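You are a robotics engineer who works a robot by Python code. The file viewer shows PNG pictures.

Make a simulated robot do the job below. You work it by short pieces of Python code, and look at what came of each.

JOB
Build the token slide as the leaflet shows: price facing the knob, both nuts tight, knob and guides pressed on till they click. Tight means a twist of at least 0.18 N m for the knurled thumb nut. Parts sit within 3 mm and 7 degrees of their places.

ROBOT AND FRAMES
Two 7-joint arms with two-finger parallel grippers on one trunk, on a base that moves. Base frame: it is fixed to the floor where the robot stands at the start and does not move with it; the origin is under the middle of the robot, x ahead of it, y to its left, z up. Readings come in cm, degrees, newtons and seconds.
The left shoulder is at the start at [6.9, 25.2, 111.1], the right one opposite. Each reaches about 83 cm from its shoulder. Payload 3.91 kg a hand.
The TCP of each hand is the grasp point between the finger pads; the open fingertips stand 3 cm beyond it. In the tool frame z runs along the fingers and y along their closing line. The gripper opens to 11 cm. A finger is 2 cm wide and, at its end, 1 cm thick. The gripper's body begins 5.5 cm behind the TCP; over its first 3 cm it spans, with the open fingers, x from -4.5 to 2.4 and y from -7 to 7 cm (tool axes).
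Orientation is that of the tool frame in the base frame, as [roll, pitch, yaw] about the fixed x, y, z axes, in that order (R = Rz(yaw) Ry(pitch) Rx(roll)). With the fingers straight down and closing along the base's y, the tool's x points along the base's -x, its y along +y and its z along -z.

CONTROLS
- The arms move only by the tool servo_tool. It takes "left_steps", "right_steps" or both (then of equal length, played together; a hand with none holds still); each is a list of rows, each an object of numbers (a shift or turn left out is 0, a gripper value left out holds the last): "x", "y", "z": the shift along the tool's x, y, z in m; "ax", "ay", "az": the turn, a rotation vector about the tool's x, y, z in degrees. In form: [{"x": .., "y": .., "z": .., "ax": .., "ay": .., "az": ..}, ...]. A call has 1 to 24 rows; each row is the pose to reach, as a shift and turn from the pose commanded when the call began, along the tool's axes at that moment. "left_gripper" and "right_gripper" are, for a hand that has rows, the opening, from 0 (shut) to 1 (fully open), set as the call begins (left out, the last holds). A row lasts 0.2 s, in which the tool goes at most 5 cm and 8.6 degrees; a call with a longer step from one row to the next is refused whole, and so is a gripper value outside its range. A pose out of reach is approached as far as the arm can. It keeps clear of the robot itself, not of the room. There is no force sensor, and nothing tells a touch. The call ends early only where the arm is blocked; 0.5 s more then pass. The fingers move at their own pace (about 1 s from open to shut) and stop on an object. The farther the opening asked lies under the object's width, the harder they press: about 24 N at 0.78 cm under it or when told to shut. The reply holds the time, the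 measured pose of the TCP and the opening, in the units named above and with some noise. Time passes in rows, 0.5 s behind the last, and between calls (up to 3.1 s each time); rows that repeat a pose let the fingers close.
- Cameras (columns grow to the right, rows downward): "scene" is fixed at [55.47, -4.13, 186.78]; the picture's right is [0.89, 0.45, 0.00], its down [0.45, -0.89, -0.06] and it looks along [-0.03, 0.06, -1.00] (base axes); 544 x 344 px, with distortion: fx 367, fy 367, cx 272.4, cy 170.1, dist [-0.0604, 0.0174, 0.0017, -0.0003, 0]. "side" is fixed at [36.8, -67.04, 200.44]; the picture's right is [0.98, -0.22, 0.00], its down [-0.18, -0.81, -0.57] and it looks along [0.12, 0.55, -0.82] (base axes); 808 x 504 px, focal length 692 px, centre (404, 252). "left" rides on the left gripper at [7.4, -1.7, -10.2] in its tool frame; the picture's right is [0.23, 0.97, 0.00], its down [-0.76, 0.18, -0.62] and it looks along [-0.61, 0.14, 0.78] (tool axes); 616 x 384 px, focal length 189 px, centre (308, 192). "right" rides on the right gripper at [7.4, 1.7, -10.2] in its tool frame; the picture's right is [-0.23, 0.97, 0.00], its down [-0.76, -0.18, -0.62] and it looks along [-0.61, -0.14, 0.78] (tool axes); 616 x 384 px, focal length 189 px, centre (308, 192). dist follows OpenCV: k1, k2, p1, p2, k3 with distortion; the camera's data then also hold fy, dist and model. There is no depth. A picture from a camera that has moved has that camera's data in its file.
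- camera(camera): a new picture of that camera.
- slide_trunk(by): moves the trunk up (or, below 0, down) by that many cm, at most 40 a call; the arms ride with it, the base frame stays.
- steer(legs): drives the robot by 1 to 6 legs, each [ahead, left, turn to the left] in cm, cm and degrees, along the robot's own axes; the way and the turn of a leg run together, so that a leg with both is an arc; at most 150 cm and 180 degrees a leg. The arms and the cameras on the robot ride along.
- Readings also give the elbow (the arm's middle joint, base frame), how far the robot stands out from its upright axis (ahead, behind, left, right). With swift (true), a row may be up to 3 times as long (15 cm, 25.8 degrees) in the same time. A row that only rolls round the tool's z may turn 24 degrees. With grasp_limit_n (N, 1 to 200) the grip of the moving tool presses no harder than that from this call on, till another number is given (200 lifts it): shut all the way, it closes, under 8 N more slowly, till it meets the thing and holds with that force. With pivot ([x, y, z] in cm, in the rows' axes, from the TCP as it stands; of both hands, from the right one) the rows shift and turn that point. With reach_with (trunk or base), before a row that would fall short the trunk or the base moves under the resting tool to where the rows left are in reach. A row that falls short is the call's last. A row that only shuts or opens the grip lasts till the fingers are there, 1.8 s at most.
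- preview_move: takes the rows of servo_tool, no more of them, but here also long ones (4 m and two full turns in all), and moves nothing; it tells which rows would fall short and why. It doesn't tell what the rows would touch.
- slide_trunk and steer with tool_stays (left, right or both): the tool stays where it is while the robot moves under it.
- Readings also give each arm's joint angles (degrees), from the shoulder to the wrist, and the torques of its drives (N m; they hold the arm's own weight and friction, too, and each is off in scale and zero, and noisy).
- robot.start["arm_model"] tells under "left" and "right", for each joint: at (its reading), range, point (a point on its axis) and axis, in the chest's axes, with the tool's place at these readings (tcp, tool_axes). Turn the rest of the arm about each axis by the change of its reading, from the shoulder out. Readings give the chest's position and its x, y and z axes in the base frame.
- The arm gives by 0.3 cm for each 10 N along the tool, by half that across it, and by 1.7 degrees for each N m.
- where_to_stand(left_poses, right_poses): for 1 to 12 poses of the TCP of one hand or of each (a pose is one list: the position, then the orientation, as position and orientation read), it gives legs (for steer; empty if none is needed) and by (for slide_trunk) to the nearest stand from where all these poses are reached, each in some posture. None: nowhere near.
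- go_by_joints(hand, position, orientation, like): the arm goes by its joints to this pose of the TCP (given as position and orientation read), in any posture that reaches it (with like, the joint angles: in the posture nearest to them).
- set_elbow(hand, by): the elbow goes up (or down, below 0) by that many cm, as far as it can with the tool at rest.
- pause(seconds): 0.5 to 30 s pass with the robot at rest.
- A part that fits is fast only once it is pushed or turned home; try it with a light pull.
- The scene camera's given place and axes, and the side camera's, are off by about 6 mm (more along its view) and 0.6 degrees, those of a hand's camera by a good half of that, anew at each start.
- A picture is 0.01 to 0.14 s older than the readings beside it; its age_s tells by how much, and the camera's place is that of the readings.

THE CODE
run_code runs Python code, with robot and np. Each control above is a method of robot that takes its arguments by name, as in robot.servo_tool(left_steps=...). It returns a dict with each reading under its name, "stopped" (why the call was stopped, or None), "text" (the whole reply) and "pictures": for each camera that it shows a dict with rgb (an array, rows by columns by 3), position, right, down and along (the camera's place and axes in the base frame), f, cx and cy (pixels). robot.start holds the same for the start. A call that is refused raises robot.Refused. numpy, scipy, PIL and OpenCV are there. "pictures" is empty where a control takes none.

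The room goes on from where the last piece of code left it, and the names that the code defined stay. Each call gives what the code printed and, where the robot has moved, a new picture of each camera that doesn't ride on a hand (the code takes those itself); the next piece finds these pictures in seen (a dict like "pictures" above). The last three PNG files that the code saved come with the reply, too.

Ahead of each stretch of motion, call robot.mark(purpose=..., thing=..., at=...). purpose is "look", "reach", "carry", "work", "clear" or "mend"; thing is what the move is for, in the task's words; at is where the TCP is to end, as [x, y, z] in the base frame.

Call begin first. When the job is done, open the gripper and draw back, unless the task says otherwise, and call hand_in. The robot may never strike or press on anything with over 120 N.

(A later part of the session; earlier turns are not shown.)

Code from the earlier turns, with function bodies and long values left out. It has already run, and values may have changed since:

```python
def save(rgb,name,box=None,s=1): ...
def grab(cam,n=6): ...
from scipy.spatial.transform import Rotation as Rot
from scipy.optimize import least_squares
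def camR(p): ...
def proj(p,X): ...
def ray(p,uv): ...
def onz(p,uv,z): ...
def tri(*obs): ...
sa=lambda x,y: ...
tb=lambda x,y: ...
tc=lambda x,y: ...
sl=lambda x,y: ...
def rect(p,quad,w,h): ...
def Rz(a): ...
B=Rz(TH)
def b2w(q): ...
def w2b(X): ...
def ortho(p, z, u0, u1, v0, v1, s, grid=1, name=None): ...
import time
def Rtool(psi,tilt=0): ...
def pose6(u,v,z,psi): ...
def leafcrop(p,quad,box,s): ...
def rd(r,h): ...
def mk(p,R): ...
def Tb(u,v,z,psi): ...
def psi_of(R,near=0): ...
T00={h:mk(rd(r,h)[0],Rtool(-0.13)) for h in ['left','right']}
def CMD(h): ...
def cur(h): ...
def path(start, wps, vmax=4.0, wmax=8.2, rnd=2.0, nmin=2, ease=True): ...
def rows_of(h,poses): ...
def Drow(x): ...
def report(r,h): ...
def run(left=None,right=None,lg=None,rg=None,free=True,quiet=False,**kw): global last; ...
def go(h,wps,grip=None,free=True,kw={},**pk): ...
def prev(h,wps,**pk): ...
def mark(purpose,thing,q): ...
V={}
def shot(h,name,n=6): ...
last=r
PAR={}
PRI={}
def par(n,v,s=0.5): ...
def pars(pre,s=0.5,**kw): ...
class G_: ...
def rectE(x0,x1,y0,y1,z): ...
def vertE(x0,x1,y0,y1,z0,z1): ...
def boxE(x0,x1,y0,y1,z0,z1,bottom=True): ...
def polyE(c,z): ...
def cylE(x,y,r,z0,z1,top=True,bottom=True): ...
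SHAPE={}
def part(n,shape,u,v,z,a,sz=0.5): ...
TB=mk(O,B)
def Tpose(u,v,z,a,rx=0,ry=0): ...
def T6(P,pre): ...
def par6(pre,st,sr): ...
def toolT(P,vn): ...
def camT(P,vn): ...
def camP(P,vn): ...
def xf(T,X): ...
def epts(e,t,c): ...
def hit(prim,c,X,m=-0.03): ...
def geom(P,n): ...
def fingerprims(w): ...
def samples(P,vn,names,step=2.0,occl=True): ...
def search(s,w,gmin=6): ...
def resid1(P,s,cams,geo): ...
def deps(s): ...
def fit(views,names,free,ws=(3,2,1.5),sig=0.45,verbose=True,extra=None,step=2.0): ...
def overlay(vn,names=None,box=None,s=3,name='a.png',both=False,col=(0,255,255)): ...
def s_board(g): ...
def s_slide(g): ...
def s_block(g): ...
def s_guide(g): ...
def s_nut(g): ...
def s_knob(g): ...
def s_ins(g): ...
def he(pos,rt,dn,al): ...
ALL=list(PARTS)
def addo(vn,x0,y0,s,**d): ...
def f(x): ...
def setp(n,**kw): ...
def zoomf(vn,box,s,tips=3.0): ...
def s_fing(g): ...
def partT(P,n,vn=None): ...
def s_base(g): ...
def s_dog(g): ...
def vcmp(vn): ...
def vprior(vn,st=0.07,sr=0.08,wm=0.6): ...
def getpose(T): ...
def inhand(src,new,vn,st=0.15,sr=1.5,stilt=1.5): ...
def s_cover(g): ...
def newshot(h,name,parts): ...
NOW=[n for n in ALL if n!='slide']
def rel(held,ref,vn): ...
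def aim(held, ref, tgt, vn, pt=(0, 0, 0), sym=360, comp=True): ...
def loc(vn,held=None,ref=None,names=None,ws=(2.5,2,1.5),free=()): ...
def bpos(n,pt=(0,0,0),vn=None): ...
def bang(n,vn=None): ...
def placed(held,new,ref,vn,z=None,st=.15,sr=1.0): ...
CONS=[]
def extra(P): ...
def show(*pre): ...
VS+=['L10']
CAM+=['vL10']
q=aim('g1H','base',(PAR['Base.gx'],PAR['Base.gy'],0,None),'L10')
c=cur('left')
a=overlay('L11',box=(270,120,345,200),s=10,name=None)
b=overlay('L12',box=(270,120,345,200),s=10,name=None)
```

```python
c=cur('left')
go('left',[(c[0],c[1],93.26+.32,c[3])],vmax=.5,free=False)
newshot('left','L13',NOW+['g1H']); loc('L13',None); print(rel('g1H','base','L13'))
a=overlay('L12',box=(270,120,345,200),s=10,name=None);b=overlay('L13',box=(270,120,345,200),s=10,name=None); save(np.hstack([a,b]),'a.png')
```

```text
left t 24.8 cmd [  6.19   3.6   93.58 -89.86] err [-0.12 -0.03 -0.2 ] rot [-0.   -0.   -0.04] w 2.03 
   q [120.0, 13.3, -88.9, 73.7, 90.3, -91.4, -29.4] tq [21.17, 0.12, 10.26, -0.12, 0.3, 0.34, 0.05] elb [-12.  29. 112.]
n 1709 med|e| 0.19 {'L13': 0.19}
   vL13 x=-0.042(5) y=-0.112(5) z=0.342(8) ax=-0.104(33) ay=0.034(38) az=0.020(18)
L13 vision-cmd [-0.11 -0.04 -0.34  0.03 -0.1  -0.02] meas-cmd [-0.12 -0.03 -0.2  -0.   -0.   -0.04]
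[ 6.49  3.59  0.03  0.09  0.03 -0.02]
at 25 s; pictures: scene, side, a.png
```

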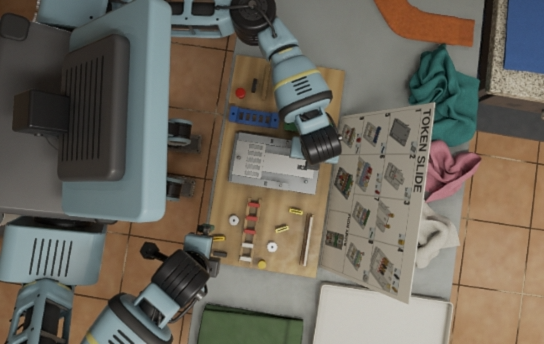

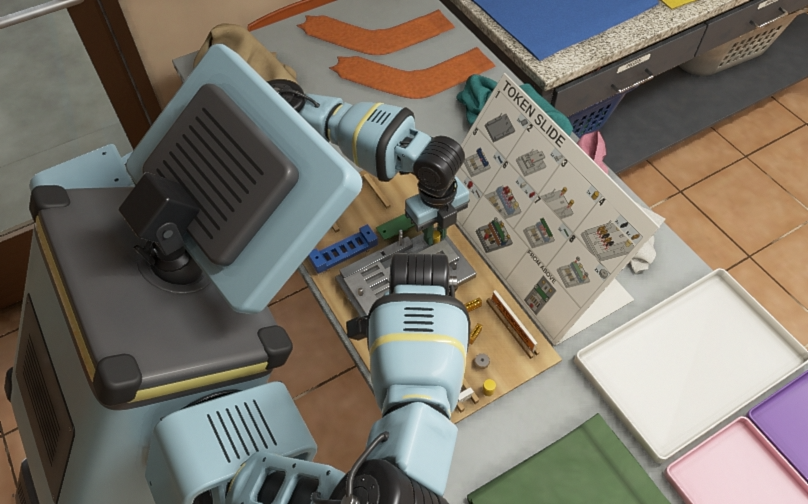

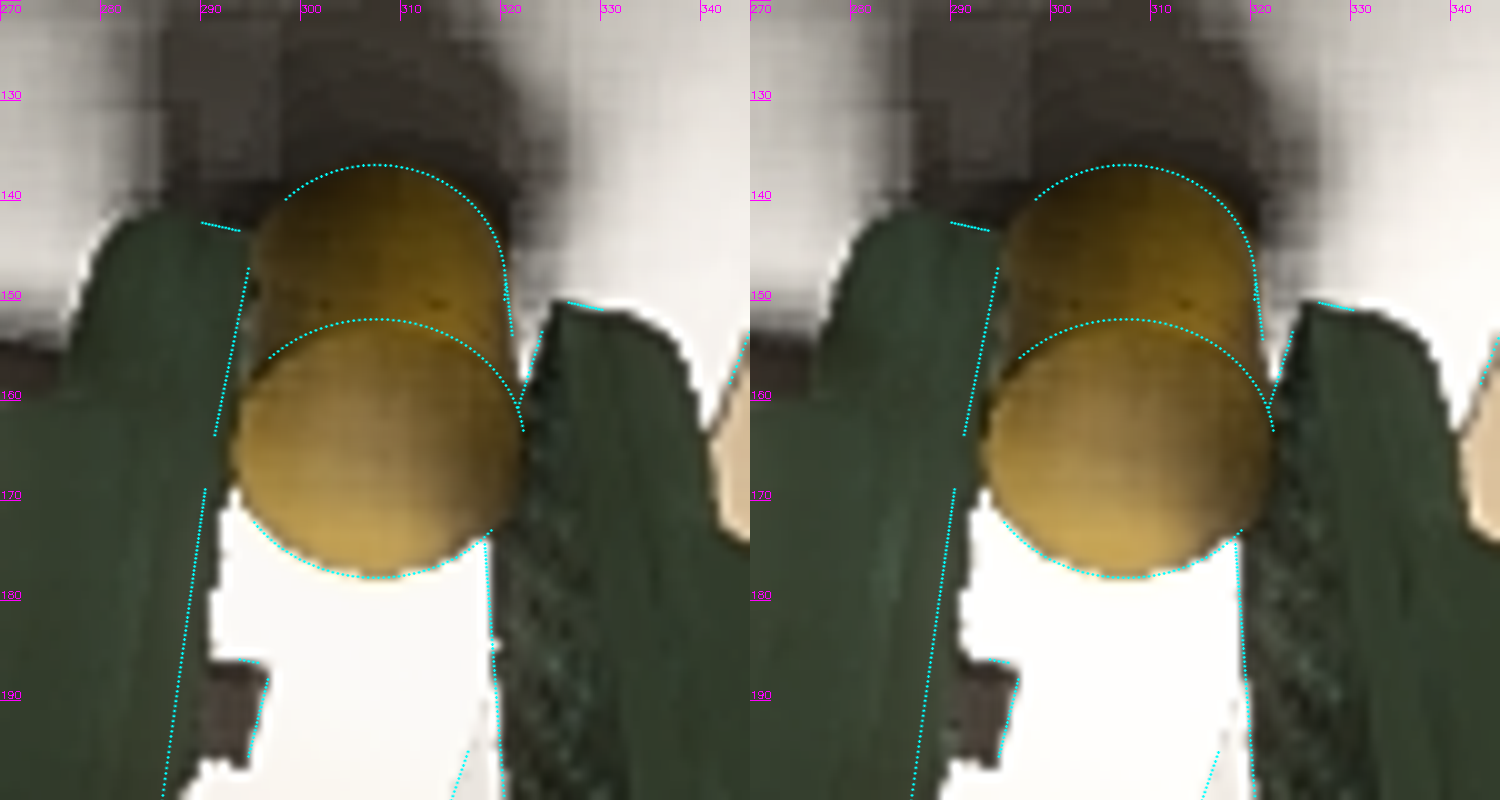

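```python
placed('g1H','g1P','base','L13',z=0); setp('g1P',u=PAR['Base.gx'],v=PAR['Base.gy']); PRI['g1P.a']=(PAR['g1P.a'],1e-3)
c=cur('left'); k=bpos('k1'); ak=bang('k1')-90; g=bpos('g2'); print(k,ak,g)
mark('reach','guide',(g[0],g[1],95))
pl=[c]+path(c,[(c[0],c[1],96.5,c[3]),(3,10,98.5,-70),(k[0]+1,k[1]-.5,97.5,ak-8),(k[0]+.08,k[1]+.04,94.3,ak)],vmax=3.2,rnd=2.5)
pr=path(cur('right'),[(g[0]-1,g[1]+.3,100,25),(g[0],g[1],94.6,30)],vmax=2.0,rnd=4); print(len(pl),len(pr))
r=run(left=pl,right=pr,lg=4.8,rg=3.3)
newshot('left','L14',NOW); newshot('right','R2',NOW); loc('L14'); loc('R2')
save(np.vstack([overlay('L14',s=2.6,name=None),overlay('R2',s=2.6,name=None)]),'a.png')
```

```text
[-11.51  20.49  86.92] -3.3346989902048705 [ -2.08 -26.94  86.92]
14 12
left t 28.1 cmd [-11.43  20.53  94.3   -3.33] err [-0.17  0.06 -0.01] rot [-0.01 -0.1   0.23] w 4.81 
   q [121.8, 54.2, -89.2, 128.2, 93.1, -91.4, 71.1] tq [13.02, -0.24, 8.21, -1.14, 0.34, -0.18, 0.11] elb [-23.  49. 112.]
right t 28.1 cmd [ -2.08 -26.94  94.6   30.  ] err [ 0.06 -0.27  0.04] rot [ 0.17  0.1  -0.  ] w 3.3 
   q [-25.3, 137.3, 46.2, 106.9, 111.2, -67.1, 19.6] tq [21.41, 3.04, 8.46, -1.09, -0.05, -0.22, -0.02] elb [-23. -47. 125.]
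n 1816 med|e| 0.24 {'L14': 0.24}
   vL14 x=0.127(6) y=-0.043(5) z=0.142(10) ax=-0.063(31) ay=-0.138(37) az=-0.114(15)
L14 vision-cmd [-0.13 -0.04 -0.14  0.05 -0.14  0.11] meas-cmd [-0.17  0.06 -0.01 -0.01 -0.1   0.23]
n 1357 med|e| 0.32 {'R2': 0.32}
   vR2 x=0.050(9) y=-0.149(6) z=-0.020(17) ax=-0.103(41) ay=-0.075(39) az=-0.158(18)
R2 vision-cmd [ 0.03 -0.15  0.02  0.13 -0.01  0.16] meas-cmd [ 0.06 -0.27  0.04  0.17  0.1  -0.  ]
at 28 s; pictures: scene, side, a.png
```

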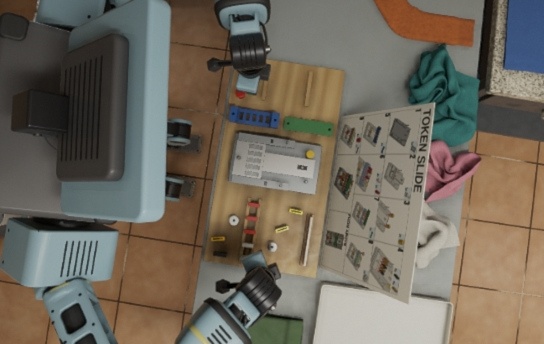

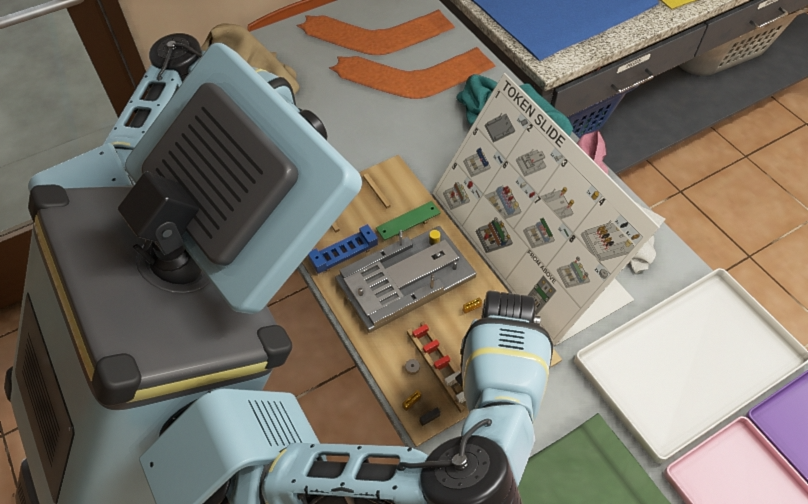

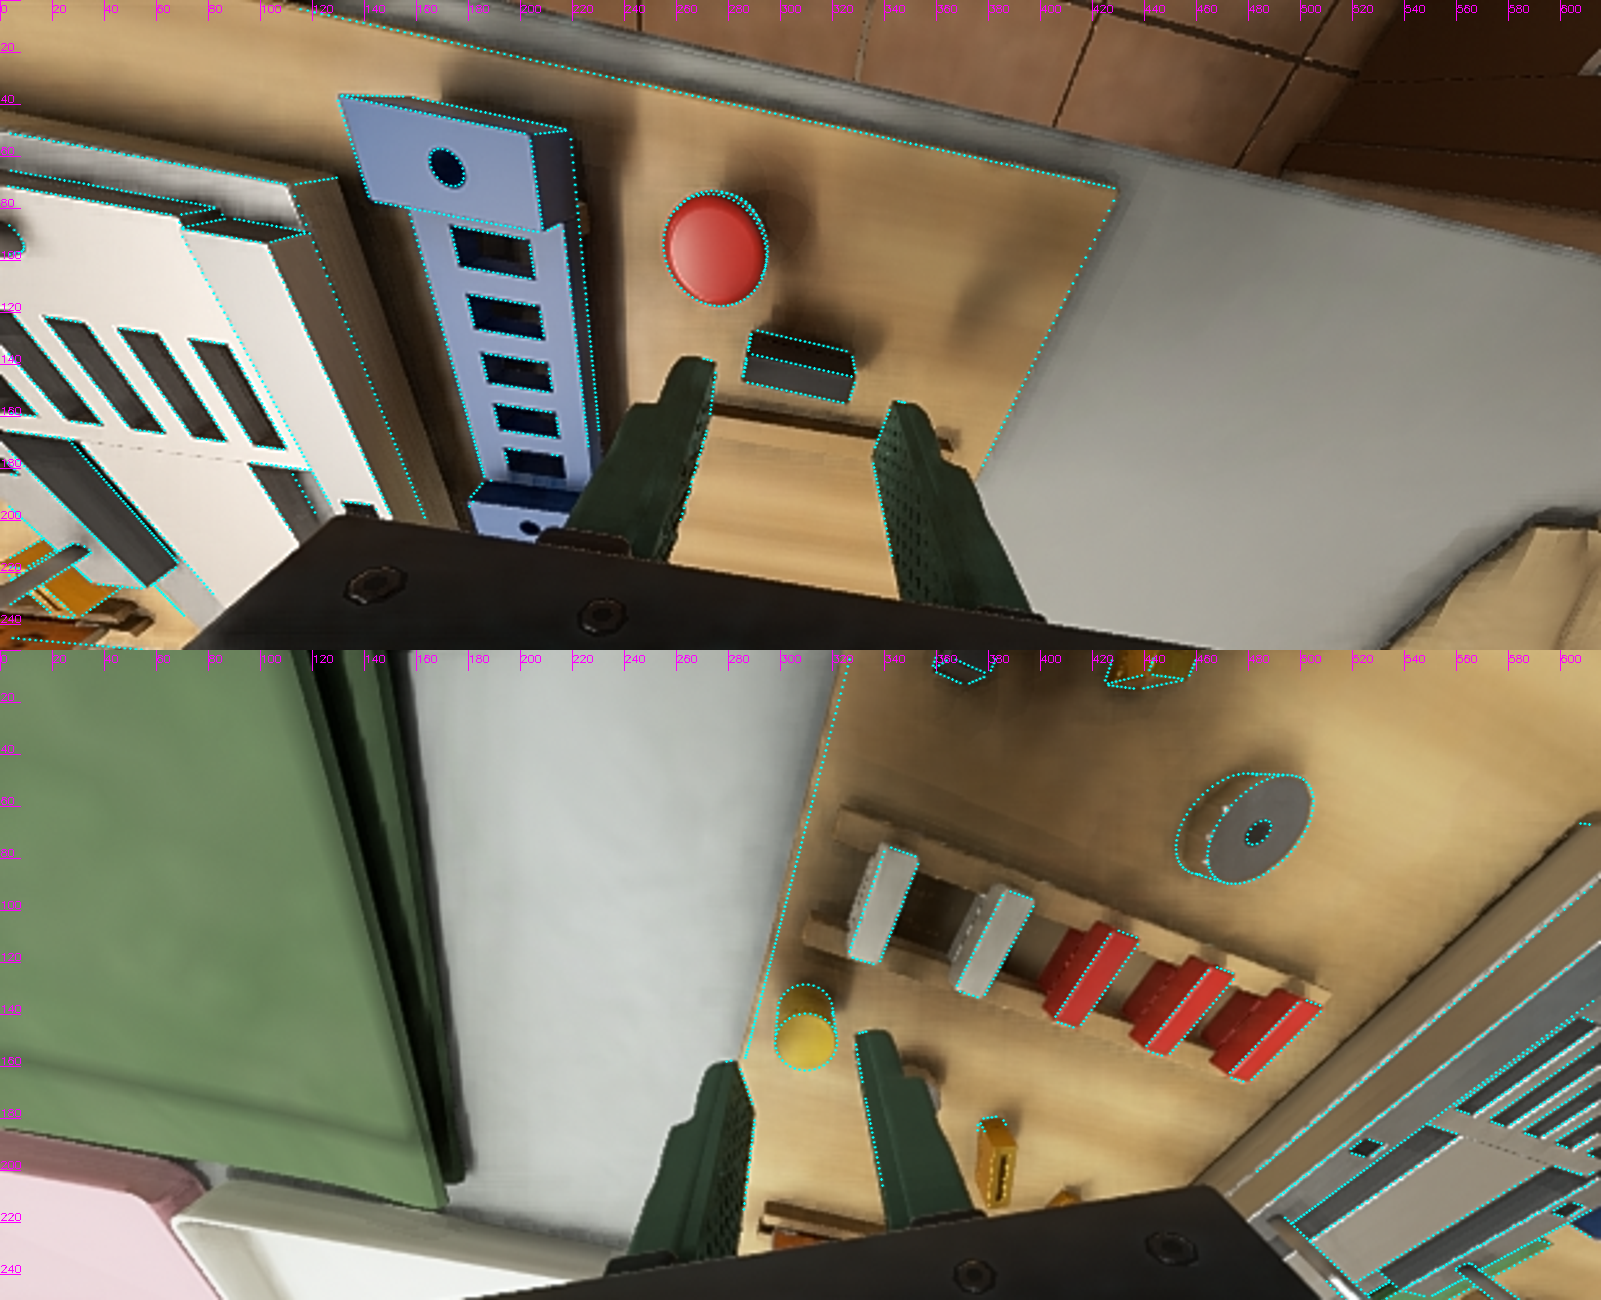

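```python
SHAPE['Board']=lambda g:([],[('B',-g.l/2,g.l/2,-g.w/2,g.w/2,-1,0)])
for a in ('u','v','a'): PRI['board.'+a]=(PAR['board.'+a],1e-3)
_sl=s_slide
def s_slide2(g):
    E,Pm=_sl(g); return E,Pm
VS+=['L14','R2']
def glob(ws=(2,1.5),views=None,verbose=False):
    views=views or VS; names=sorted({n for v in views for n in V[v]['parts']})
    return fit(views,names,['heleft','heright','cscene','cside']+['v'+v for v in views]+names+list(SHAPE),ws=ws,verbose=verbose,extra=extra)
t0=time.time(); SS=glob(verbose=True); print(time.time()-t0)
for n in ('L14','R2'): vcmp(n)
print(bpos('g2'),bpos('k1'),bang('k1'))
overlay('L10',box=(70,70,200,200),s=8,name='a.png',names=[]);
```

```text
n 25792 med|e| 0.17 {'S0': 0.22, 'T0': 0.19, 'T1': 0.19, 'L0': 0.18, 'R0': 0.16, 'L1': 0.15, 'R1': 0.2, 'L2': 0.16, 'L3': 0.15, 'L4': 0.16, 'L5': 0.16, 'L6': 0.14, 'L7': 0.15, 'L8': 0.15, 'L9': 0.18, 'L10': 0.16, 'L14': 0.19, 'R2': 0.31}
   Board l=30.628(500) w=57.600(500)
   Base x0=-14.044(16) x1=9.549(13) w=6.659(7) t=1.800(500) wi=4.705(6) r0=-12.954(13) r1=2.182(4) rh=1.384(6) sy=5.698(7) sr=0.290(2) gx=6.499(10) gy=3.604(11) gr=0.385(3) px=-3.976(6) pl=0.341(4) py=5.687(7) pw=0.547(5) cx=4.998(11) cr=0.484(6)
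   Slide x1=3.183(18) wt=2.490(5) xs=-10.377(15) wh=4.616(8) x0=-18.156(22) t=1.150(10) sl=1.300(11) sw=0.596(3) px=-12.967(17) pl=1.825(4) pp=1.792(3) pw=0.526(2) kx=-16.971(22) kr=0.477(7) kh=1.492(20)
   Cover w=1.781(4) l=6.670(10) hy=5.691(9) hr=0.372(4)
   Block w=1.978(3) l=6.669(7) li=4.693(7) h=2.457(12) d=1.269(5) hy=5.700(8) hr=0.363(5) px=-0.008(4) pl=1.020(3) pp=1.796(3) pw=0.523(2)
   Guide r=1.032(3) h=2.537(10)
   Nut r=1.272(5) h=1.456(10) hr=0.293(6)
   Knob r=1.363(5) h=2.463(20) h1=1.911(25) r0=1.078(7)
   Ins l=1.777(3) w=0.481(3) h=2.030(7)
   Dog l=1.483(4) w=0.491(3) t=0.600(500)
   board z=86.939(40)
   base u=-0.410(21) v=0.044(21) z=88.787(40) a=-0.048(43)
   slide u=-6.894(25) v=22.763(25) z=88.967(41) a=180.014(50)
   cover u=4.895(24) v=11.514(21) z=88.085(40) a=-89.991(63)
   block u=-10.077(20) v=11.518(20) z=90.059(39) a=-90.026(50)
   g1 u=-7.818(22) v=15.788(23)
   g2 u=0.562(31) v=-27.029(37)
   knob u=-12.202(23) v=17.574(23)
   n1 u=-8.650(26) v=-16.719(30)
   n2 u=2.538(29) v=-22.189(35)
   k1 u=-8.836(23) v=20.403(24) a=86.644(181)
   k2 u=-10.942(31) v=-26.158(37) a=0.222(349)
   b1 u=7.378(26) v=-11.884(27) a=-3.945(253)
   b2 u=4.437(27) v=-17.096(30) a=25.820(276)
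   b3 u=-12.074(29) v=-22.102(34) a=11.697(383)
   d1 u=-6.602(25) v=-11.752(26) z=89.298(40) a=0.050(512)
   d2 u=-6.602(26) v=-15.336(28) z=89.311(40) a=0.075(492)
   d3 u=-6.614(27) v=-18.929(31) z=89.313(40) a=0.077(490)
   d4 u=-6.594(29) v=-22.512(33) z=89.315(40) a=0.260(454)
   d5 u=-6.578(31) v=-26.093(36) z=89.320(40) a=0.323(477)
   heleft x=0.089(9) y=0.172(21) z=1.116(29) ax=-0.163(32) ay=-0.082(36) az=-0.001(34)
   heright x=0.007(16) y=-0.043(24) z=0.375(30) ax=-0.126(57) ay=0.021(57) az=0.091(45)
   cscene x=-0.067(327) y=-0.415(257) z=-0.240(92) ax=-0.227(146) ay=-0.060(189) az=-0.187(47)
   cside x=0.019(191) y=-0.428(166) z=0.203(139) ax=0.005(69) ay=-0.087(81) az=0.129(53)
   vL1 x=0.073(30) y=-0.021(27) z=0.103(29) ax=0.081(40) ay=-0.032(53) az=-0.053(29)
   vR1 x=0.012(34) y=0.019(35) z=-0.101(33) ax=0.054(52) ay=-0.010(56) az=0.046(46)
   vL2 x=0.038(25) y=0.014(26) z=0.145(23) ax=0.013(46) ay=0.023(57) az=0.096(33)
   vL0 x=-0.093(35) y=-0.024(30) z=-0.127(35) ax=-0.057(43) ay=-0.023(68) az=0.014(32)
   vR0 x=0.029(39) y=0.082(36) z=0.005(32) ax=0.015(54) ay=-0.027(61) az=0.049(49)
   fing hx=0.962(7) d=0.069(5) tip=2.975(28) tp=-0.001(20)
   vL3 x=0.060(24) y=-0.128(25) z=0.118(22) ax=0.056(44) ay=-0.104(56) az=0.113(33)
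   vL4 x=0.057(25) y=-0.107(27) z=0.116(31) ax=0.057(66) ay=-0.134(64) az=0.096(43)
   slideH u=-8.926(16) v=0.004(10) z=-2.114(47) a=-180.035(53) rx=-0.127(244) ry=0.356(192)
   vL5 x=-0.150(26) y=0.008(21) z=0.024(20) ax=0.060(32) ay=-0.016(44) az=-0.193(26)
   vL6 x=0.036(25) y=0.070(20) z=0.057(20) ax=0.059(29) ay=-0.057(40) az=-0.014(26)
   vL7 x=0.031(25) y=0.088(20) z=0.070(20) ax=0.036(29) ay=-0.063(38) az=0.109(26)
   slideP u=4.998(13) v=-0.042(11) z=1.178(7) a=-0.082(48)
   vL8 x=-0.048(27) y=-0.097(22) z=0.143(25) ax=-0.088(56) ay=-0.075(75) az=-0.139(42)
   vL9 x=-0.082(25) y=-0.099(21) z=0.004(23) ax=-0.092(48) ay=0.024(75) az=-0.131(41)
   g1H u=-0.074(20) v=-0.014(14) z=-4.388(41)
   vL10 x=-0.016(23) y=-0.095(23) z=0.028(23) ax=-0.095(45) ay=-0.037(48) az=0.067(33)
   g1P u=6.499(150) v=3.602(150) z=0.000(200)
   vL14 x=0.128(25) y=-0.039(23) z=0.139(23) ax=-0.000(42) ay=-0.091(48) az=-0.144(29)
   vR2 x=0.075(34) y=-0.164(36) z=-0.027(30) ax=-0.141(57) ay=-0.041(58) az=-0.107(47)
30.376928329467773
L14 vision-cmd [-0.13 -0.03 -0.14 -0.   -0.09  0.14] meas-cmd [-0.17  0.06 -0.01 -0.01 -0.1   0.23]
R2 vision-cmd [ 0.02 -0.18  0.03  0.14  0.03  0.11] meas-cmd [ 0.06 -0.27  0.04  0.17  0.1  -0.  ]
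[ -2.09 -26.95  86.94] [-11.5   20.48  86.94] 86.66417565596656
at 28 s; pictures: a.png
```

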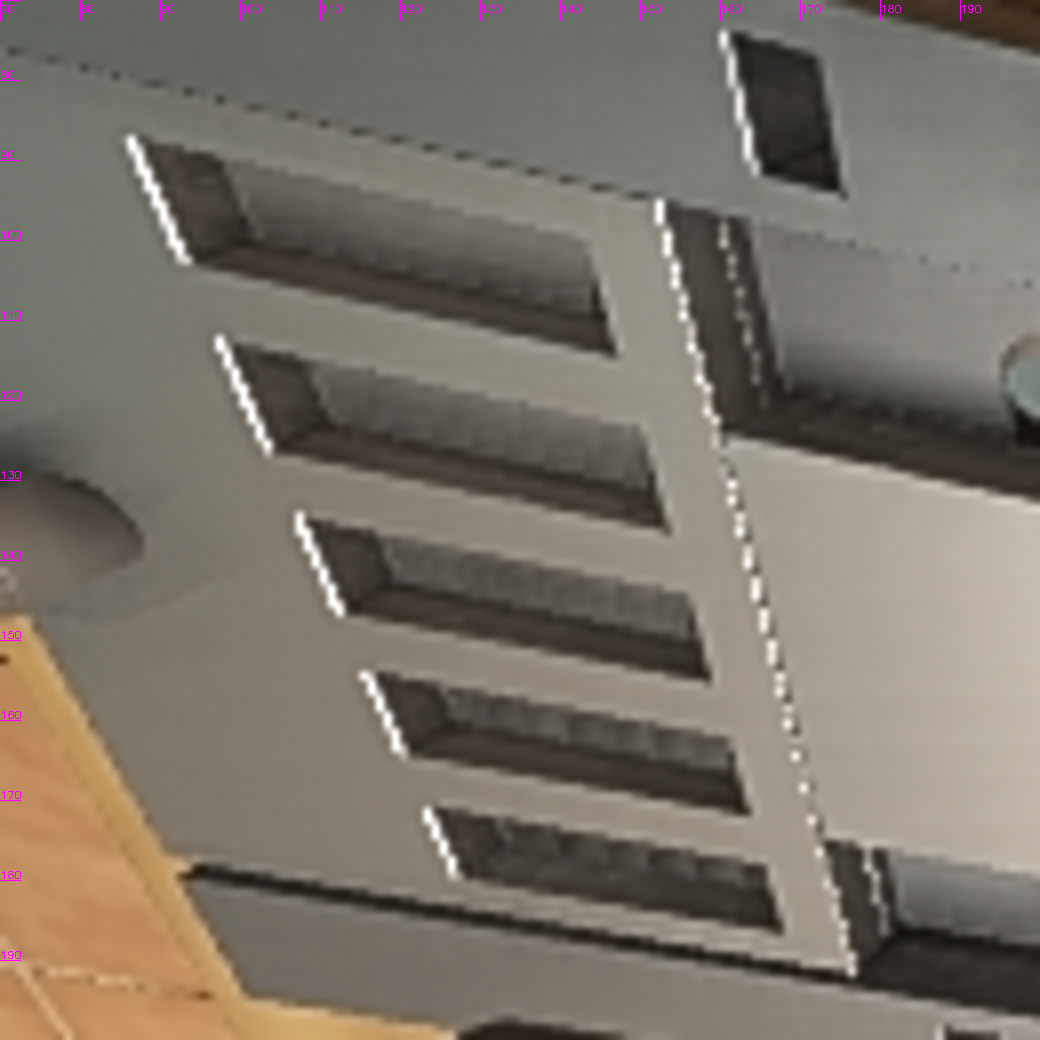

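```python
p=camP(PAR,'L10'); Ts=partT(PAR,'slideP','L10')
for d in (.7,.8,.9): print(d,(proj(p,xf(Ts,[PAR['Slide.px']-1.85,2*1.792-.55,-d]))-[70,70])*8)
def verr(vn):
    Tv=toolT(PAR,vn); Tc=T00[V[vn]['hand']]@V[vn]['DEL']; return np.r_[(Tv[:3,3]-Tc[:3,3])@B,Rot.from_matrix(Tv[:3,:3]@Tc[:3,:3].T).as_rotvec(degrees=True)[2]]
g=bpos('g2'); qr=np.r_[g[0],g[1],g[2]+1.35+2.98,30]-verr('R2')
k=bpos('k1'); ql=np.r_[k[0],k[1],k[2]+1.05+2.98,bang('k1')-90]-verr('L14')*[1,1,.6,1]
mark('reach','guide',qr)
pl=path(cur('left'),[(ql[0],ql[1],93,ql[3]),ql],vmax=1.5,rnd=.5); pr=path(cur('right'),[(qr[0],qr[1],93.3,qr[3]),qr],vmax=1.5,rnd=.5)
r=run(left=pl,right=pr,lg=4.6)
r=run(left=[cur('left')],right=[cur('right')],lg=0,rg=0)
NOW.remove('g2'); NOW.remove('k1')
def picked(h,src,vn,sup='board',z=0,roundp=False):
    hd=src+'H'
    if src in NOW: NOW.remove(src)
    newshot(h,vn,NOW+[hd]); fit([vn],NOW,['v'+vn],ws=(2.5,2,1.5),verbose=False) if False else None
    inhand(src,hd,vn,stilt=1e-3); PAR[hd+'.rx']=PAR[hd+'.ry']=0.; PRI[hd+'.rx']=PRI[hd+'.ry']=(0,1e-3); setp(hd,v=0)
    if roundp: PRI[hd+'.a']=(PAR[hd+'.a'],1e-3)
    CONS.append((hd,sup,vn,z))
    fit([vn],NOW+[hd],['v'+vn,hd],ws=(2.5,2,1.5),extra=extra); vcmp(vn); print('rel',rel(hd,sup,vn))
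picked('left','k1','L15'); picked('right','g2','R3',roundp=True)
save(np.hstack([overlay('L15',box=(240,90,380,220),s=5.5,name=None),overlay('R3',box=(240,90,380,220),s=5.5,name=None)]),'a.png')
```

```text
0.7 [253.36 246.94]
0.8 [262.1  244.38]
0.9 [270.75 241.85]
left t 29.3 cmd [-11.37  20.51  91.05  -3.48] err [-0.22 -0.21 -0.15] rot [-0.01 -0.2   0.18] w 4.61 
   q [118.0, 53.9, -91.1, 128.2, 88.2, -88.8, 71.3] tq [12.49, 1.02, 7.3, 0.02, 0.11, -0.02, 0.05] elb [-23.  49. 111.]
right t 29.3 cmd [ -2.1  -26.77  91.24  29.89] err [-0.03 -0.06  0.06] rot [0.17 0.1  0.11] w 3.3 
   q [-29.4, 137.7, 45.9, 107.2, 107.7, -63.9, 21.5] tq [21.7, 2.55, 8.45, -0.89, -0.05, -0.2, -0.03] elb [-22. -47. 123.]
left t 30.3 cmd [-11.37  20.51  91.05  -3.48] err [-0.23 -0.21 -0.14] rot [-0.01 -0.1  -0.02] w 3.46 
   q [117.9, 53.9, -91.1, 128.3, 88.2, -88.8, 71.0] tq [12.15, 1.0, 8.12, -0.66, 0.17, -0.12, 0.09] elb [-23.  49. 111.]
right t 30.3 cmd [ -2.1  -26.77  91.24  29.89] err [-0.03 -0.06  0.06] rot [0.09 0.05 0.11] w 2.0 
   q [-29.4, 137.8, 45.8, 107.2, 107.7, -63.9, 21.6] tq [21.06, 2.69, 8.51, -1.01, -0.08, -0.21, -0.03] elb [-22. -47. 123.]
n 1338 med|e| 0.2 {'L15': 0.2}
   vL15 x=0.154(5) y=-0.175(6) z=0.103(12) ax=-0.014(38) ay=-0.167(40) az=0.022(20)
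   k1H u=0.042(18) v=-0.007(68) z=-4.011(23) a=90.011(677)
L15 vision-cmd [-0.16 -0.17 -0.1   0.   -0.17 -0.02] meas-cmd [-0.23 -0.21 -0.14 -0.01 -0.1  -0.02]
rel [-8.82 20.26 -0.   86.49 -0.17 -0.01]
n 1066 med|e| 0.25 {'R3': 0.25}
   vR3 x=0.046(8) y=-0.054(7) z=-0.070(16) ax=-0.092(46) ay=-0.055(39) az=-0.218(19)
   g2H u=-0.056(26) v=0.005(24) z=-4.373(25)
R3 vision-cmd [-0.01 -0.07  0.07  0.11 -0.    0.22] meas-cmd [-0.03 -0.06  0.06  0.09  0.05  0.11]
rel [  0.48 -26.94  -0.     0.13   0.11  -0.  ]
at 30 s; pictures: scene, side, a.png
```

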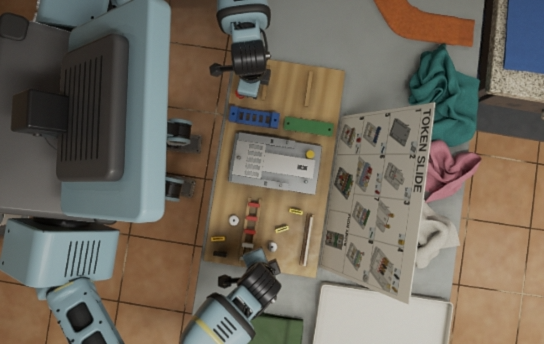

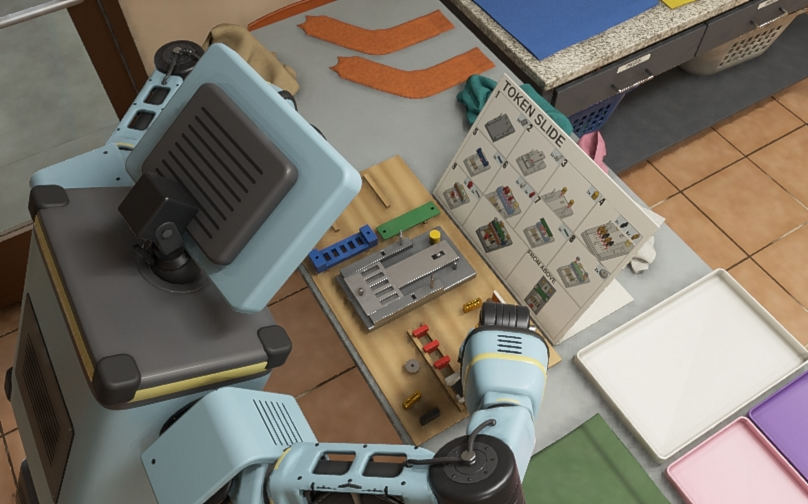

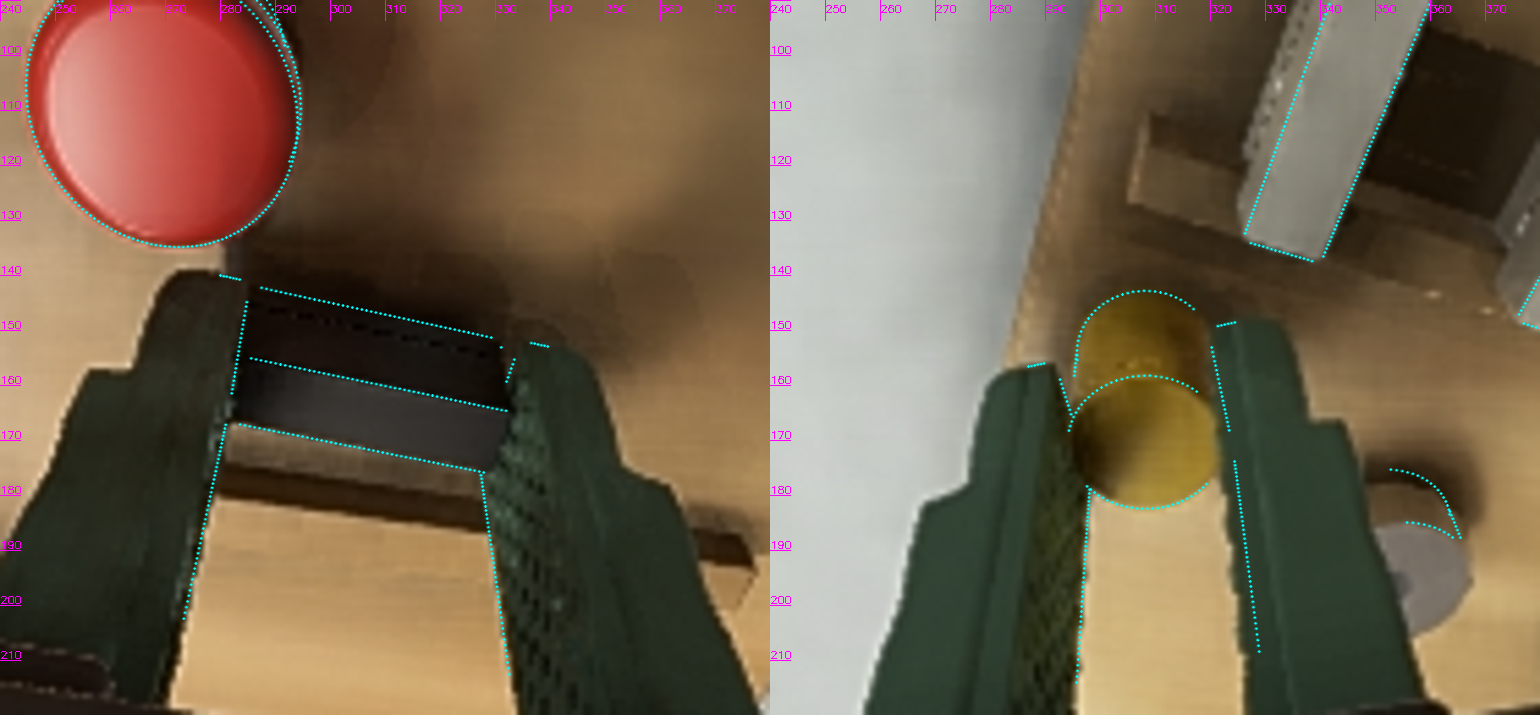

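```python
for n in V:
    if 'hand' in V[n] and V[n]['w']<4: V[n]['parts']=[x for x in V[n]['parts'] if x not in('fA','fB')]
def newshot(h,name,parts):
    p=shot(h,name); p['parts']=list(parts)+(['fA','fB'] if p['w']>4 else []); vprior(name,wm=.8); return p
def aim2(held,ref,tgt,psi,vn,pt=(0,0,0),sym=180):
    # true TCP (u,v,z,psi) near psi that puts the held part at tgt; no servo error included
    g=G_(PAR,held); Th=Tpose(g.u,g.v,g.z,g.a); Tr=partT(PAR,ref,vn)
    if tgt[3] is not None:
        want=getpose(np.linalg.inv(TB)@Tr)[3]+tgt[3]-g.a; psi=psi+(want-psi+sym/2)%sym-sym/2
    return np.r_[w2b(xf(Tr,tgt[:3]))-Rz(np.radians(psi))@xf(Th,pt),psi]
q=aim2('g2H','base',(PAR['Base.gx'],-PAR['Base.gy'],2.4,None),90,'R3'); print(q)
mark('carry','guide',q); c=cur('right')
go('right',[(c[0],c[1],95.8,c[3]+3),(3.5,-15,97.5,65),(q[0],q[1]-.3,97.2,89),q],vmax=3.5,rnd=2.5)
newshot('right','R4',NOW+['g2H']); loc('R4',None); print(rel('g2H','base','R4'))
overlay('R4',s=2.6,name='a.png',both=True);
```

```text
[ 6.09 -3.51 95.56 90.  ]
right t 31.9 cmd [ 6.09 -3.51 95.56 90.  ] err [ -3.49 -13.84   1.83] rot [ -0.04   0.22 -30.7 ] w 2.0 
   q [-53.2, 146.8, 87.6, 92.5, 96.7, -91.7, -0.2] tq [25.1, -1.32, 9.7, 0.28, -0.11, -0.14, 0.02] elb [-16. -42. 115.]
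n 514 med|e| 0.66 {'R4': 0.66}
   vR4 x=11.080(26) y=2.857(25) z=-1.326(34) ax=-0.097(67) ay=0.121(64) az=24.425(52)
R4 vision-cmd [ -2.86 -11.08   1.33  -0.12   0.1  -24.43] meas-cmd [ -3.49 -13.84   1.83  -0.04   0.22 -30.7 ]
[  3.62 -14.69   3.73  35.66  -0.01   0.15]
at 32 s; pictures: scene, side, a.png
```

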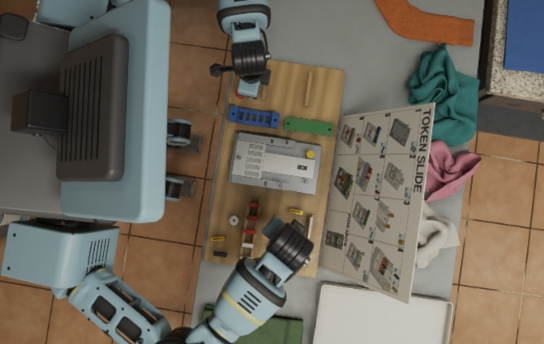

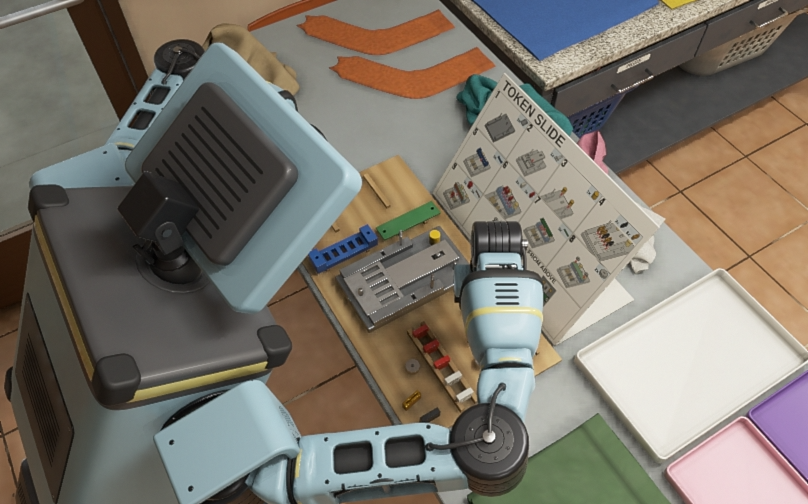

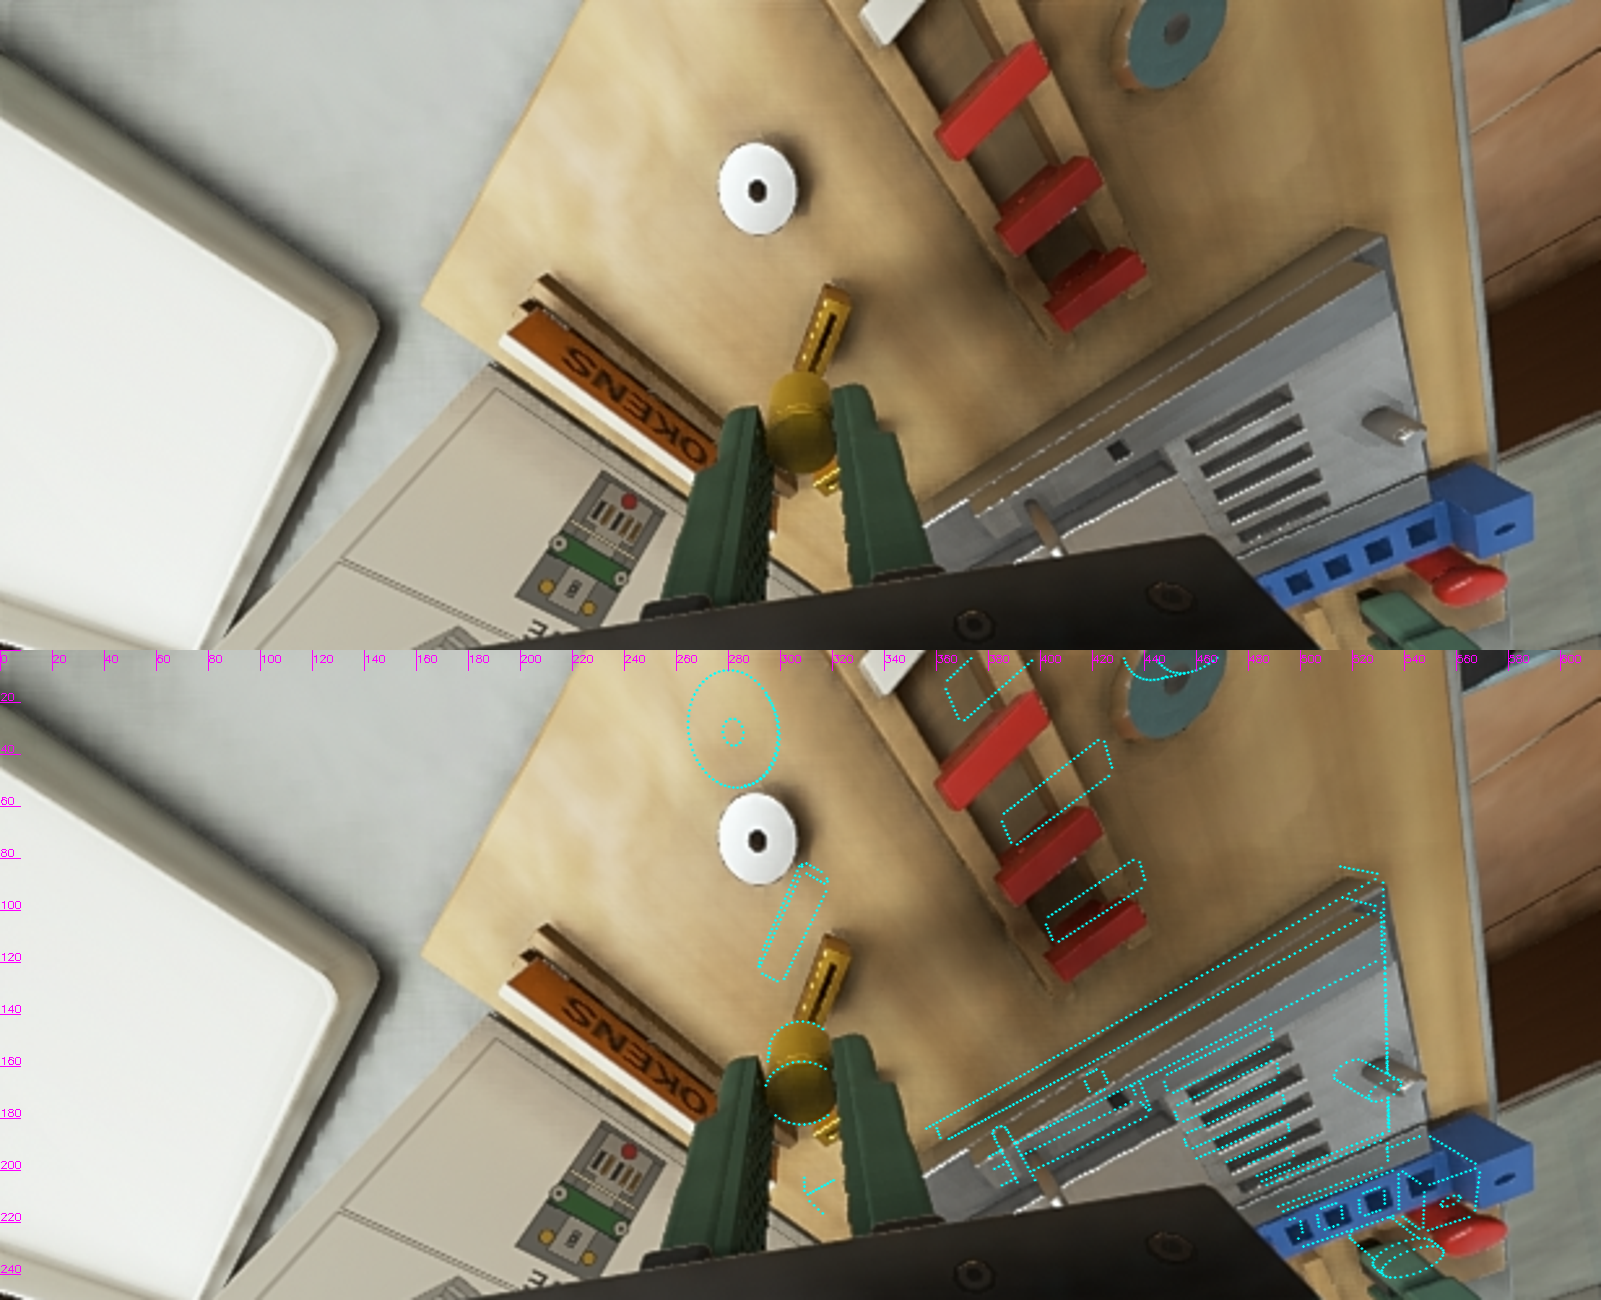

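```python
print(last['text'])
AM=robot.start['arm_model']
def fk(h,q,chest=None):
    m=AM[h]; T=np.eye(4); pts=[]
    for i in range(7):
        a=np.array(m['axis'][i]); a=a/np.linalg.norm(a); p=np.array(m['point'][i]); pts.append(xf(T,p))
        R=Rot.from_rotvec(a*np.radians(q[i]-m['at'][i])).as_matrix(); T=T@mk(p-R@p,R)
    U,_,Vt=np.linalg.svd(np.array(m['tool_axes']).T); T=T@mk(m['tcp'],U@Vt)
    C=chest if chest is not None else mk(last['chest position'],np.array(last['chest axes']).T)
    return C@T,xf(C,np.array(pts))
T,pp=fk('right',last['right_joint angles']); print(T[:3,3],last['right_position'],pp[3],last['right_elbow'],psi_of(T[:3,:3]))
def ik(h,Tt,q0,ez=None):
    lo,hi=np.array(AM[h]['range']).T
    def f(q):
        T,pp=fk(h,q); r=[T[:3,3]-Tt[:3,3],Rot.from_matrix(T[:3,:3]@Tt[:3,:3].T).as_rotvec(degrees=True)*.3,(q-q0)*1e-4]
        if ez is not None: r.append([(pp[3,2]-ez)*.1])
        return np.concatenate(r)
    s=least_squares(f,np.clip(q0,lo+.01,hi-.01),bounds=(lo,hi)); T,pp=fk(h,s.x)
    return s.x.round(0),np.linalg.norm(s.fun[:6]).round(2),w2b(pp[3]).round(0)
for tg in [(6.09,-3.5,93,90),(-8.4,3.6,93,90),(-.4,5.7,96,90),(-.4,3.6,94,90),(-14.7,-22,91,100),(8.5,-19,92,90)]:
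    for ez in (105,112,120,126):
        print(tg,ez,ik('right',Tb(*tg),np.array(last['right_joint angles']),ez),ik('right',Tb(*tg),np.array([120,30,-87,90,90,-90,0.]),ez))
```

```text
t: 31.9
left_position: [37.6, 19.48, 90.92]
left_orientation: [179.9, 0.0, -165.2]
left_gripper_width: 3.46
left_joint angles: [118.4, 53.8, -91.8, 128.2, 88.2, -88.5, 71.1]
left_joint torques: [12.19, 1.3, 7.6, -0.55, 0.1, 0.04, 0.01]
left_elbow: [18.21, 43.53, 110.72]
right_position: [62.94, -11.74, 97.39]
right_orientation: [179.8, -0.1, -102.3]
right_gripper_width: 2.0
right_joint angles: [-53.2, 146.8, 87.6, 92.5, 96.7, -91.7, -0.2]
right_joint torques: [25.1, -1.32, 9.7, 0.28, -0.11, -0.14, 0.02]
right_elbow: [53.16, -41.13, 115.25]
right hand out of reach, approached as far as the arm can: row 5 (row 5: joint 2 at its end (1 is at the shoulder); short by 0.8 cm and 2.0 degrees)
right joints allow a turn about the tool's z of: [170.0, -170.0]
trunk travel left (down, up): [-37.5, 13.9]
robot x, y, heading: [6.22, -13.19, 18.4]
stands out: [60.4, 29.9, 56.7, 47.7]
chest position: [11.02, -11.87, 112.04]
chest axes: [[0.8313, 0.2744, -0.4833], [-0.3134, 0.9496, 0.0], [0.459, 0.1515, 0.8754]]
[ 62.79 -11.71  97.23] [62.94, -11.74, 97.39] [ 53.26 -41.02 115.  ] [53.16, -41.13, 115.25] 59.31719707424126
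(6.09, -3.5, 93, 90) 105 (array([-62., 147.,  90.,  99.,  87., -69., -23.]), np.float64(9.01), array([-16., -42., 111.])) (array([ 106.,    6.,  -67.,   70.,   70., -105.,  -32.]), np.float64(0.0), array([-12., -27., 105.]))
(6.09, -3.5, 93, 90) 112 (array([-61., 147.,  90.,  99.,  87., -68., -23.]), np.float64(9.01), array([-16., -42., 111.])) (array([121.,   9., -91.,  70.,  92., -90., -30.]), np.float64(0.0), array([-12., -29., 112.]))
(6.09, -3.5, 93, 90) 120 (array([-61., 147.,  89.,  99.,  88., -68., -23.]), np.float64(9.01), array([-16., -42., 111.])) (array([ 137.,    5., -119.,   70.,  117.,  -72.,  -34.]), np.float64(0.0), array([-13., -27., 120.]))
(6.09, -3.5, 93, 90) 126 (array([-61., 147.,  89.,  99.,  88., -68., -23.]), np.float64(9.01), array([-16., -42., 111.])) (array([ 150.,   -8., -147.,   70.,  151.,  -58.,  -49.]), np.float64(0.0), array([-16., -20., 126.]))
(-8.4, 3.6, 93, 90) 105 (array([-63., 147.,  90., 120.,  86., -66.,  -3.]), np.float64(10.41), array([-16., -42., 110.])) (array([ 107.,    5.,  -76.,   96.,   79., -104.,   -2.]), np.float64(0.0), array([-12., -26., 105.]))
(-8.4, 3.6, 93, 90) 112 (array([-62., 147.,  90., 120.,  86., -65.,  -3.]), np.float64(10.41), array([-16., -42., 110.])) (array([120.,   6., -90.,  96.,  92., -90.,  -0.]), np.float64(0.0), array([-12., -27., 112.]))
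(-8.4, 3.6, 93, 90) 120 (array([-62., 147.,  89., 120.,  87., -65.,  -3.]), np.float64(10.42), array([-16., -42., 111.])) (array([ 136.,    4., -107.,   96.,  106.,  -73.,   -3.]), np.float64(0.0), array([-13., -26., 120.]))
(-8.4, 3.6, 93, 90) 126 (array([-61., 147.,  89., 120.,  87., -65.,  -3.]), np.float64(10.42), array([-16., -42., 111.])) (array([ 148.,   -1., -120.,   96.,  120.,  -60.,   -9.]), np.float64(0.0), array([-15., -23., 126.]))
(-0.4, 5.7, 96, 90) 105 (array([-60., 147.,  90., 111.,  88., -60., -11.]), np.float64(13.19), array([-16., -42., 112.])) (array([ 106.,   -5.,  -64.,   73.,   68., -111.,  -19.]), np.float64(0.0), array([-13., -21., 105.]))
(-0.4, 5.7, 96, 90) 112 (array([-59., 147.,  90., 111.,  89., -60., -11.]), np.float64(13.19), array([-16., -42., 112.])) (array([120.,  -1., -84.,  73.,  89., -96., -16.]), np.float64(0.0), array([-12., -23., 112.]))
(-0.4, 5.7, 96, 90) 120 (array([-59., 147.,  90., 111.,  89., -60., -11.]), np.float64(13.19), array([-16., -42., 112.])) (array([ 136.,   -3., -107.,   73.,  112.,  -79.,  -19.]), np.float64(0.0), array([-13., -22., 120.]))
(-0.4, 5.7, 96, 90) 126 (array([-58., 147.,  89., 111.,  89., -60., -11.]), np.float64(13.19), array([-16., -42., 112.])) (array([ 149.,  -10., -128.,   73.,  136.,  -65.,  -29.]), np.float64(0.0), array([-16., -18., 126.]))
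(-0.4, 3.6, 94, 90) 105 (array([-62., 147.,  90., 110.,  87., -63., -12.]), np.float64(11.75), array([-16., -42., 111.])) (array([ 107.,    0.,  -69.,   77.,   73., -107.,  -18.]), np.float64(0.0), array([-12., -24., 105.]))
(-0.4, 3.6, 94, 90) 112 (array([-61., 147.,  90., 110.,  87., -63., -12.]), np.float64(11.75), array([-16., -42., 111.])) (array([120.,   3., -89.,  77.,  91., -92., -16.]), np.float64(0.0), array([-12., -25., 112.]))
(-0.4, 3.6, 94, 90) 120 (array([-61., 147.,  89., 110.,  87., -62., -12.]), np.float64(11.75), array([-16., -42., 111.])) (array([ 136.,    0., -111.,   77.,  112.,  -75.,  -19.]), np.float64(0.0), array([-13., -24., 120.]))
(-0.4, 3.6, 94, 90) 126 (array([-60., 147.,  89., 110.,  87., -62., -12.]), np.float64(11.76), array([-16., -42., 111.])) (array([ 149.,   -7., -130.,   77.,  135.,  -61.,  -29.]), np.float64(0.0), array([-16., -20., 126.]))
(-14.7, -22, 91, 100) 105 (array([-66., 126.,  93., 134.,  87., -91., -21.]), np.float64(0.01), array([-23., -52., 109.])) (array([ 101.,   53.,  -72.,  134.,   84., -100.,  -21.]), np.float64(0.0), array([-24., -51., 105.]))
(-14.7, -22, 91, 100) 112 (array([-58., 126.,  84., 134.,  89., -86., -20.]), np.float64(0.0), array([-23., -52., 112.])) (array([122.,  54., -96., 134.,  89., -86., -20.]), np.float64(0.0), array([-23., -52., 112.]))
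(-14.7, -22, 91, 100) 120 (array([-35., 131.,  58., 134.,  95., -71., -21.]), np.float64(0.0), array([-23., -50., 120.])) (array([ 145.,   49., -122.,  134.,   95.,  -71.,  -21.]), np.float64(0.0), array([-23., -50., 120.]))
(-14.7, -22, 91, 100) 126 (array([-22., 138.,  42., 134., 100., -58., -23.]), np.float64(0.0), array([-23., -47., 126.])) (array([ 158.,   42., -138.,  134.,  100.,  -58.,  -23.]), np.float64(0.0), array([-23., -47., 126.]))
(8.5, -19, 92, 90) 105 (array([-63., 147.,  93.,  82.,  88., -87., -41.]), np.float64(1.6), array([-16., -42., 110.])) (array([ 106.,   26.,  -67.,   76.,   74., -103.,  -44.]), np.float64(0.0), array([-15., -39., 105.]))
(8.5, -19, 92, 90) 112 (array([-61., 147.,  90.,  82.,  90., -86., -41.]), np.float64(1.59), array([-16., -42., 111.])) (array([121.,  29., -94.,  76.,  92., -88., -42.]), np.float64(0.0), array([-14., -40., 112.]))
(8.5, -19, 92, 90) 120 (array([-59., 147.,  86.,  83.,  92., -84., -41.]), np.float64(1.61), array([-16., -42., 112.])) (array([ 138.,   23., -124.,   76.,  115.,  -71.,  -47.]), np.float64(0.0), array([-15., -37., 120.]))
(8.5, -19, 92, 90) 126 (array([-57., 147.,  84.,  83.,  93., -82., -41.]), np.float64(1.66), array([-16., -42., 113.])) (array([ 149.,   13., -147.,   76.,  138.,  -58.,  -57.]), np.float64(0.01), array([-15., -32., 125.]))
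at 32 s; pictures: none, as the robot has not moved
```

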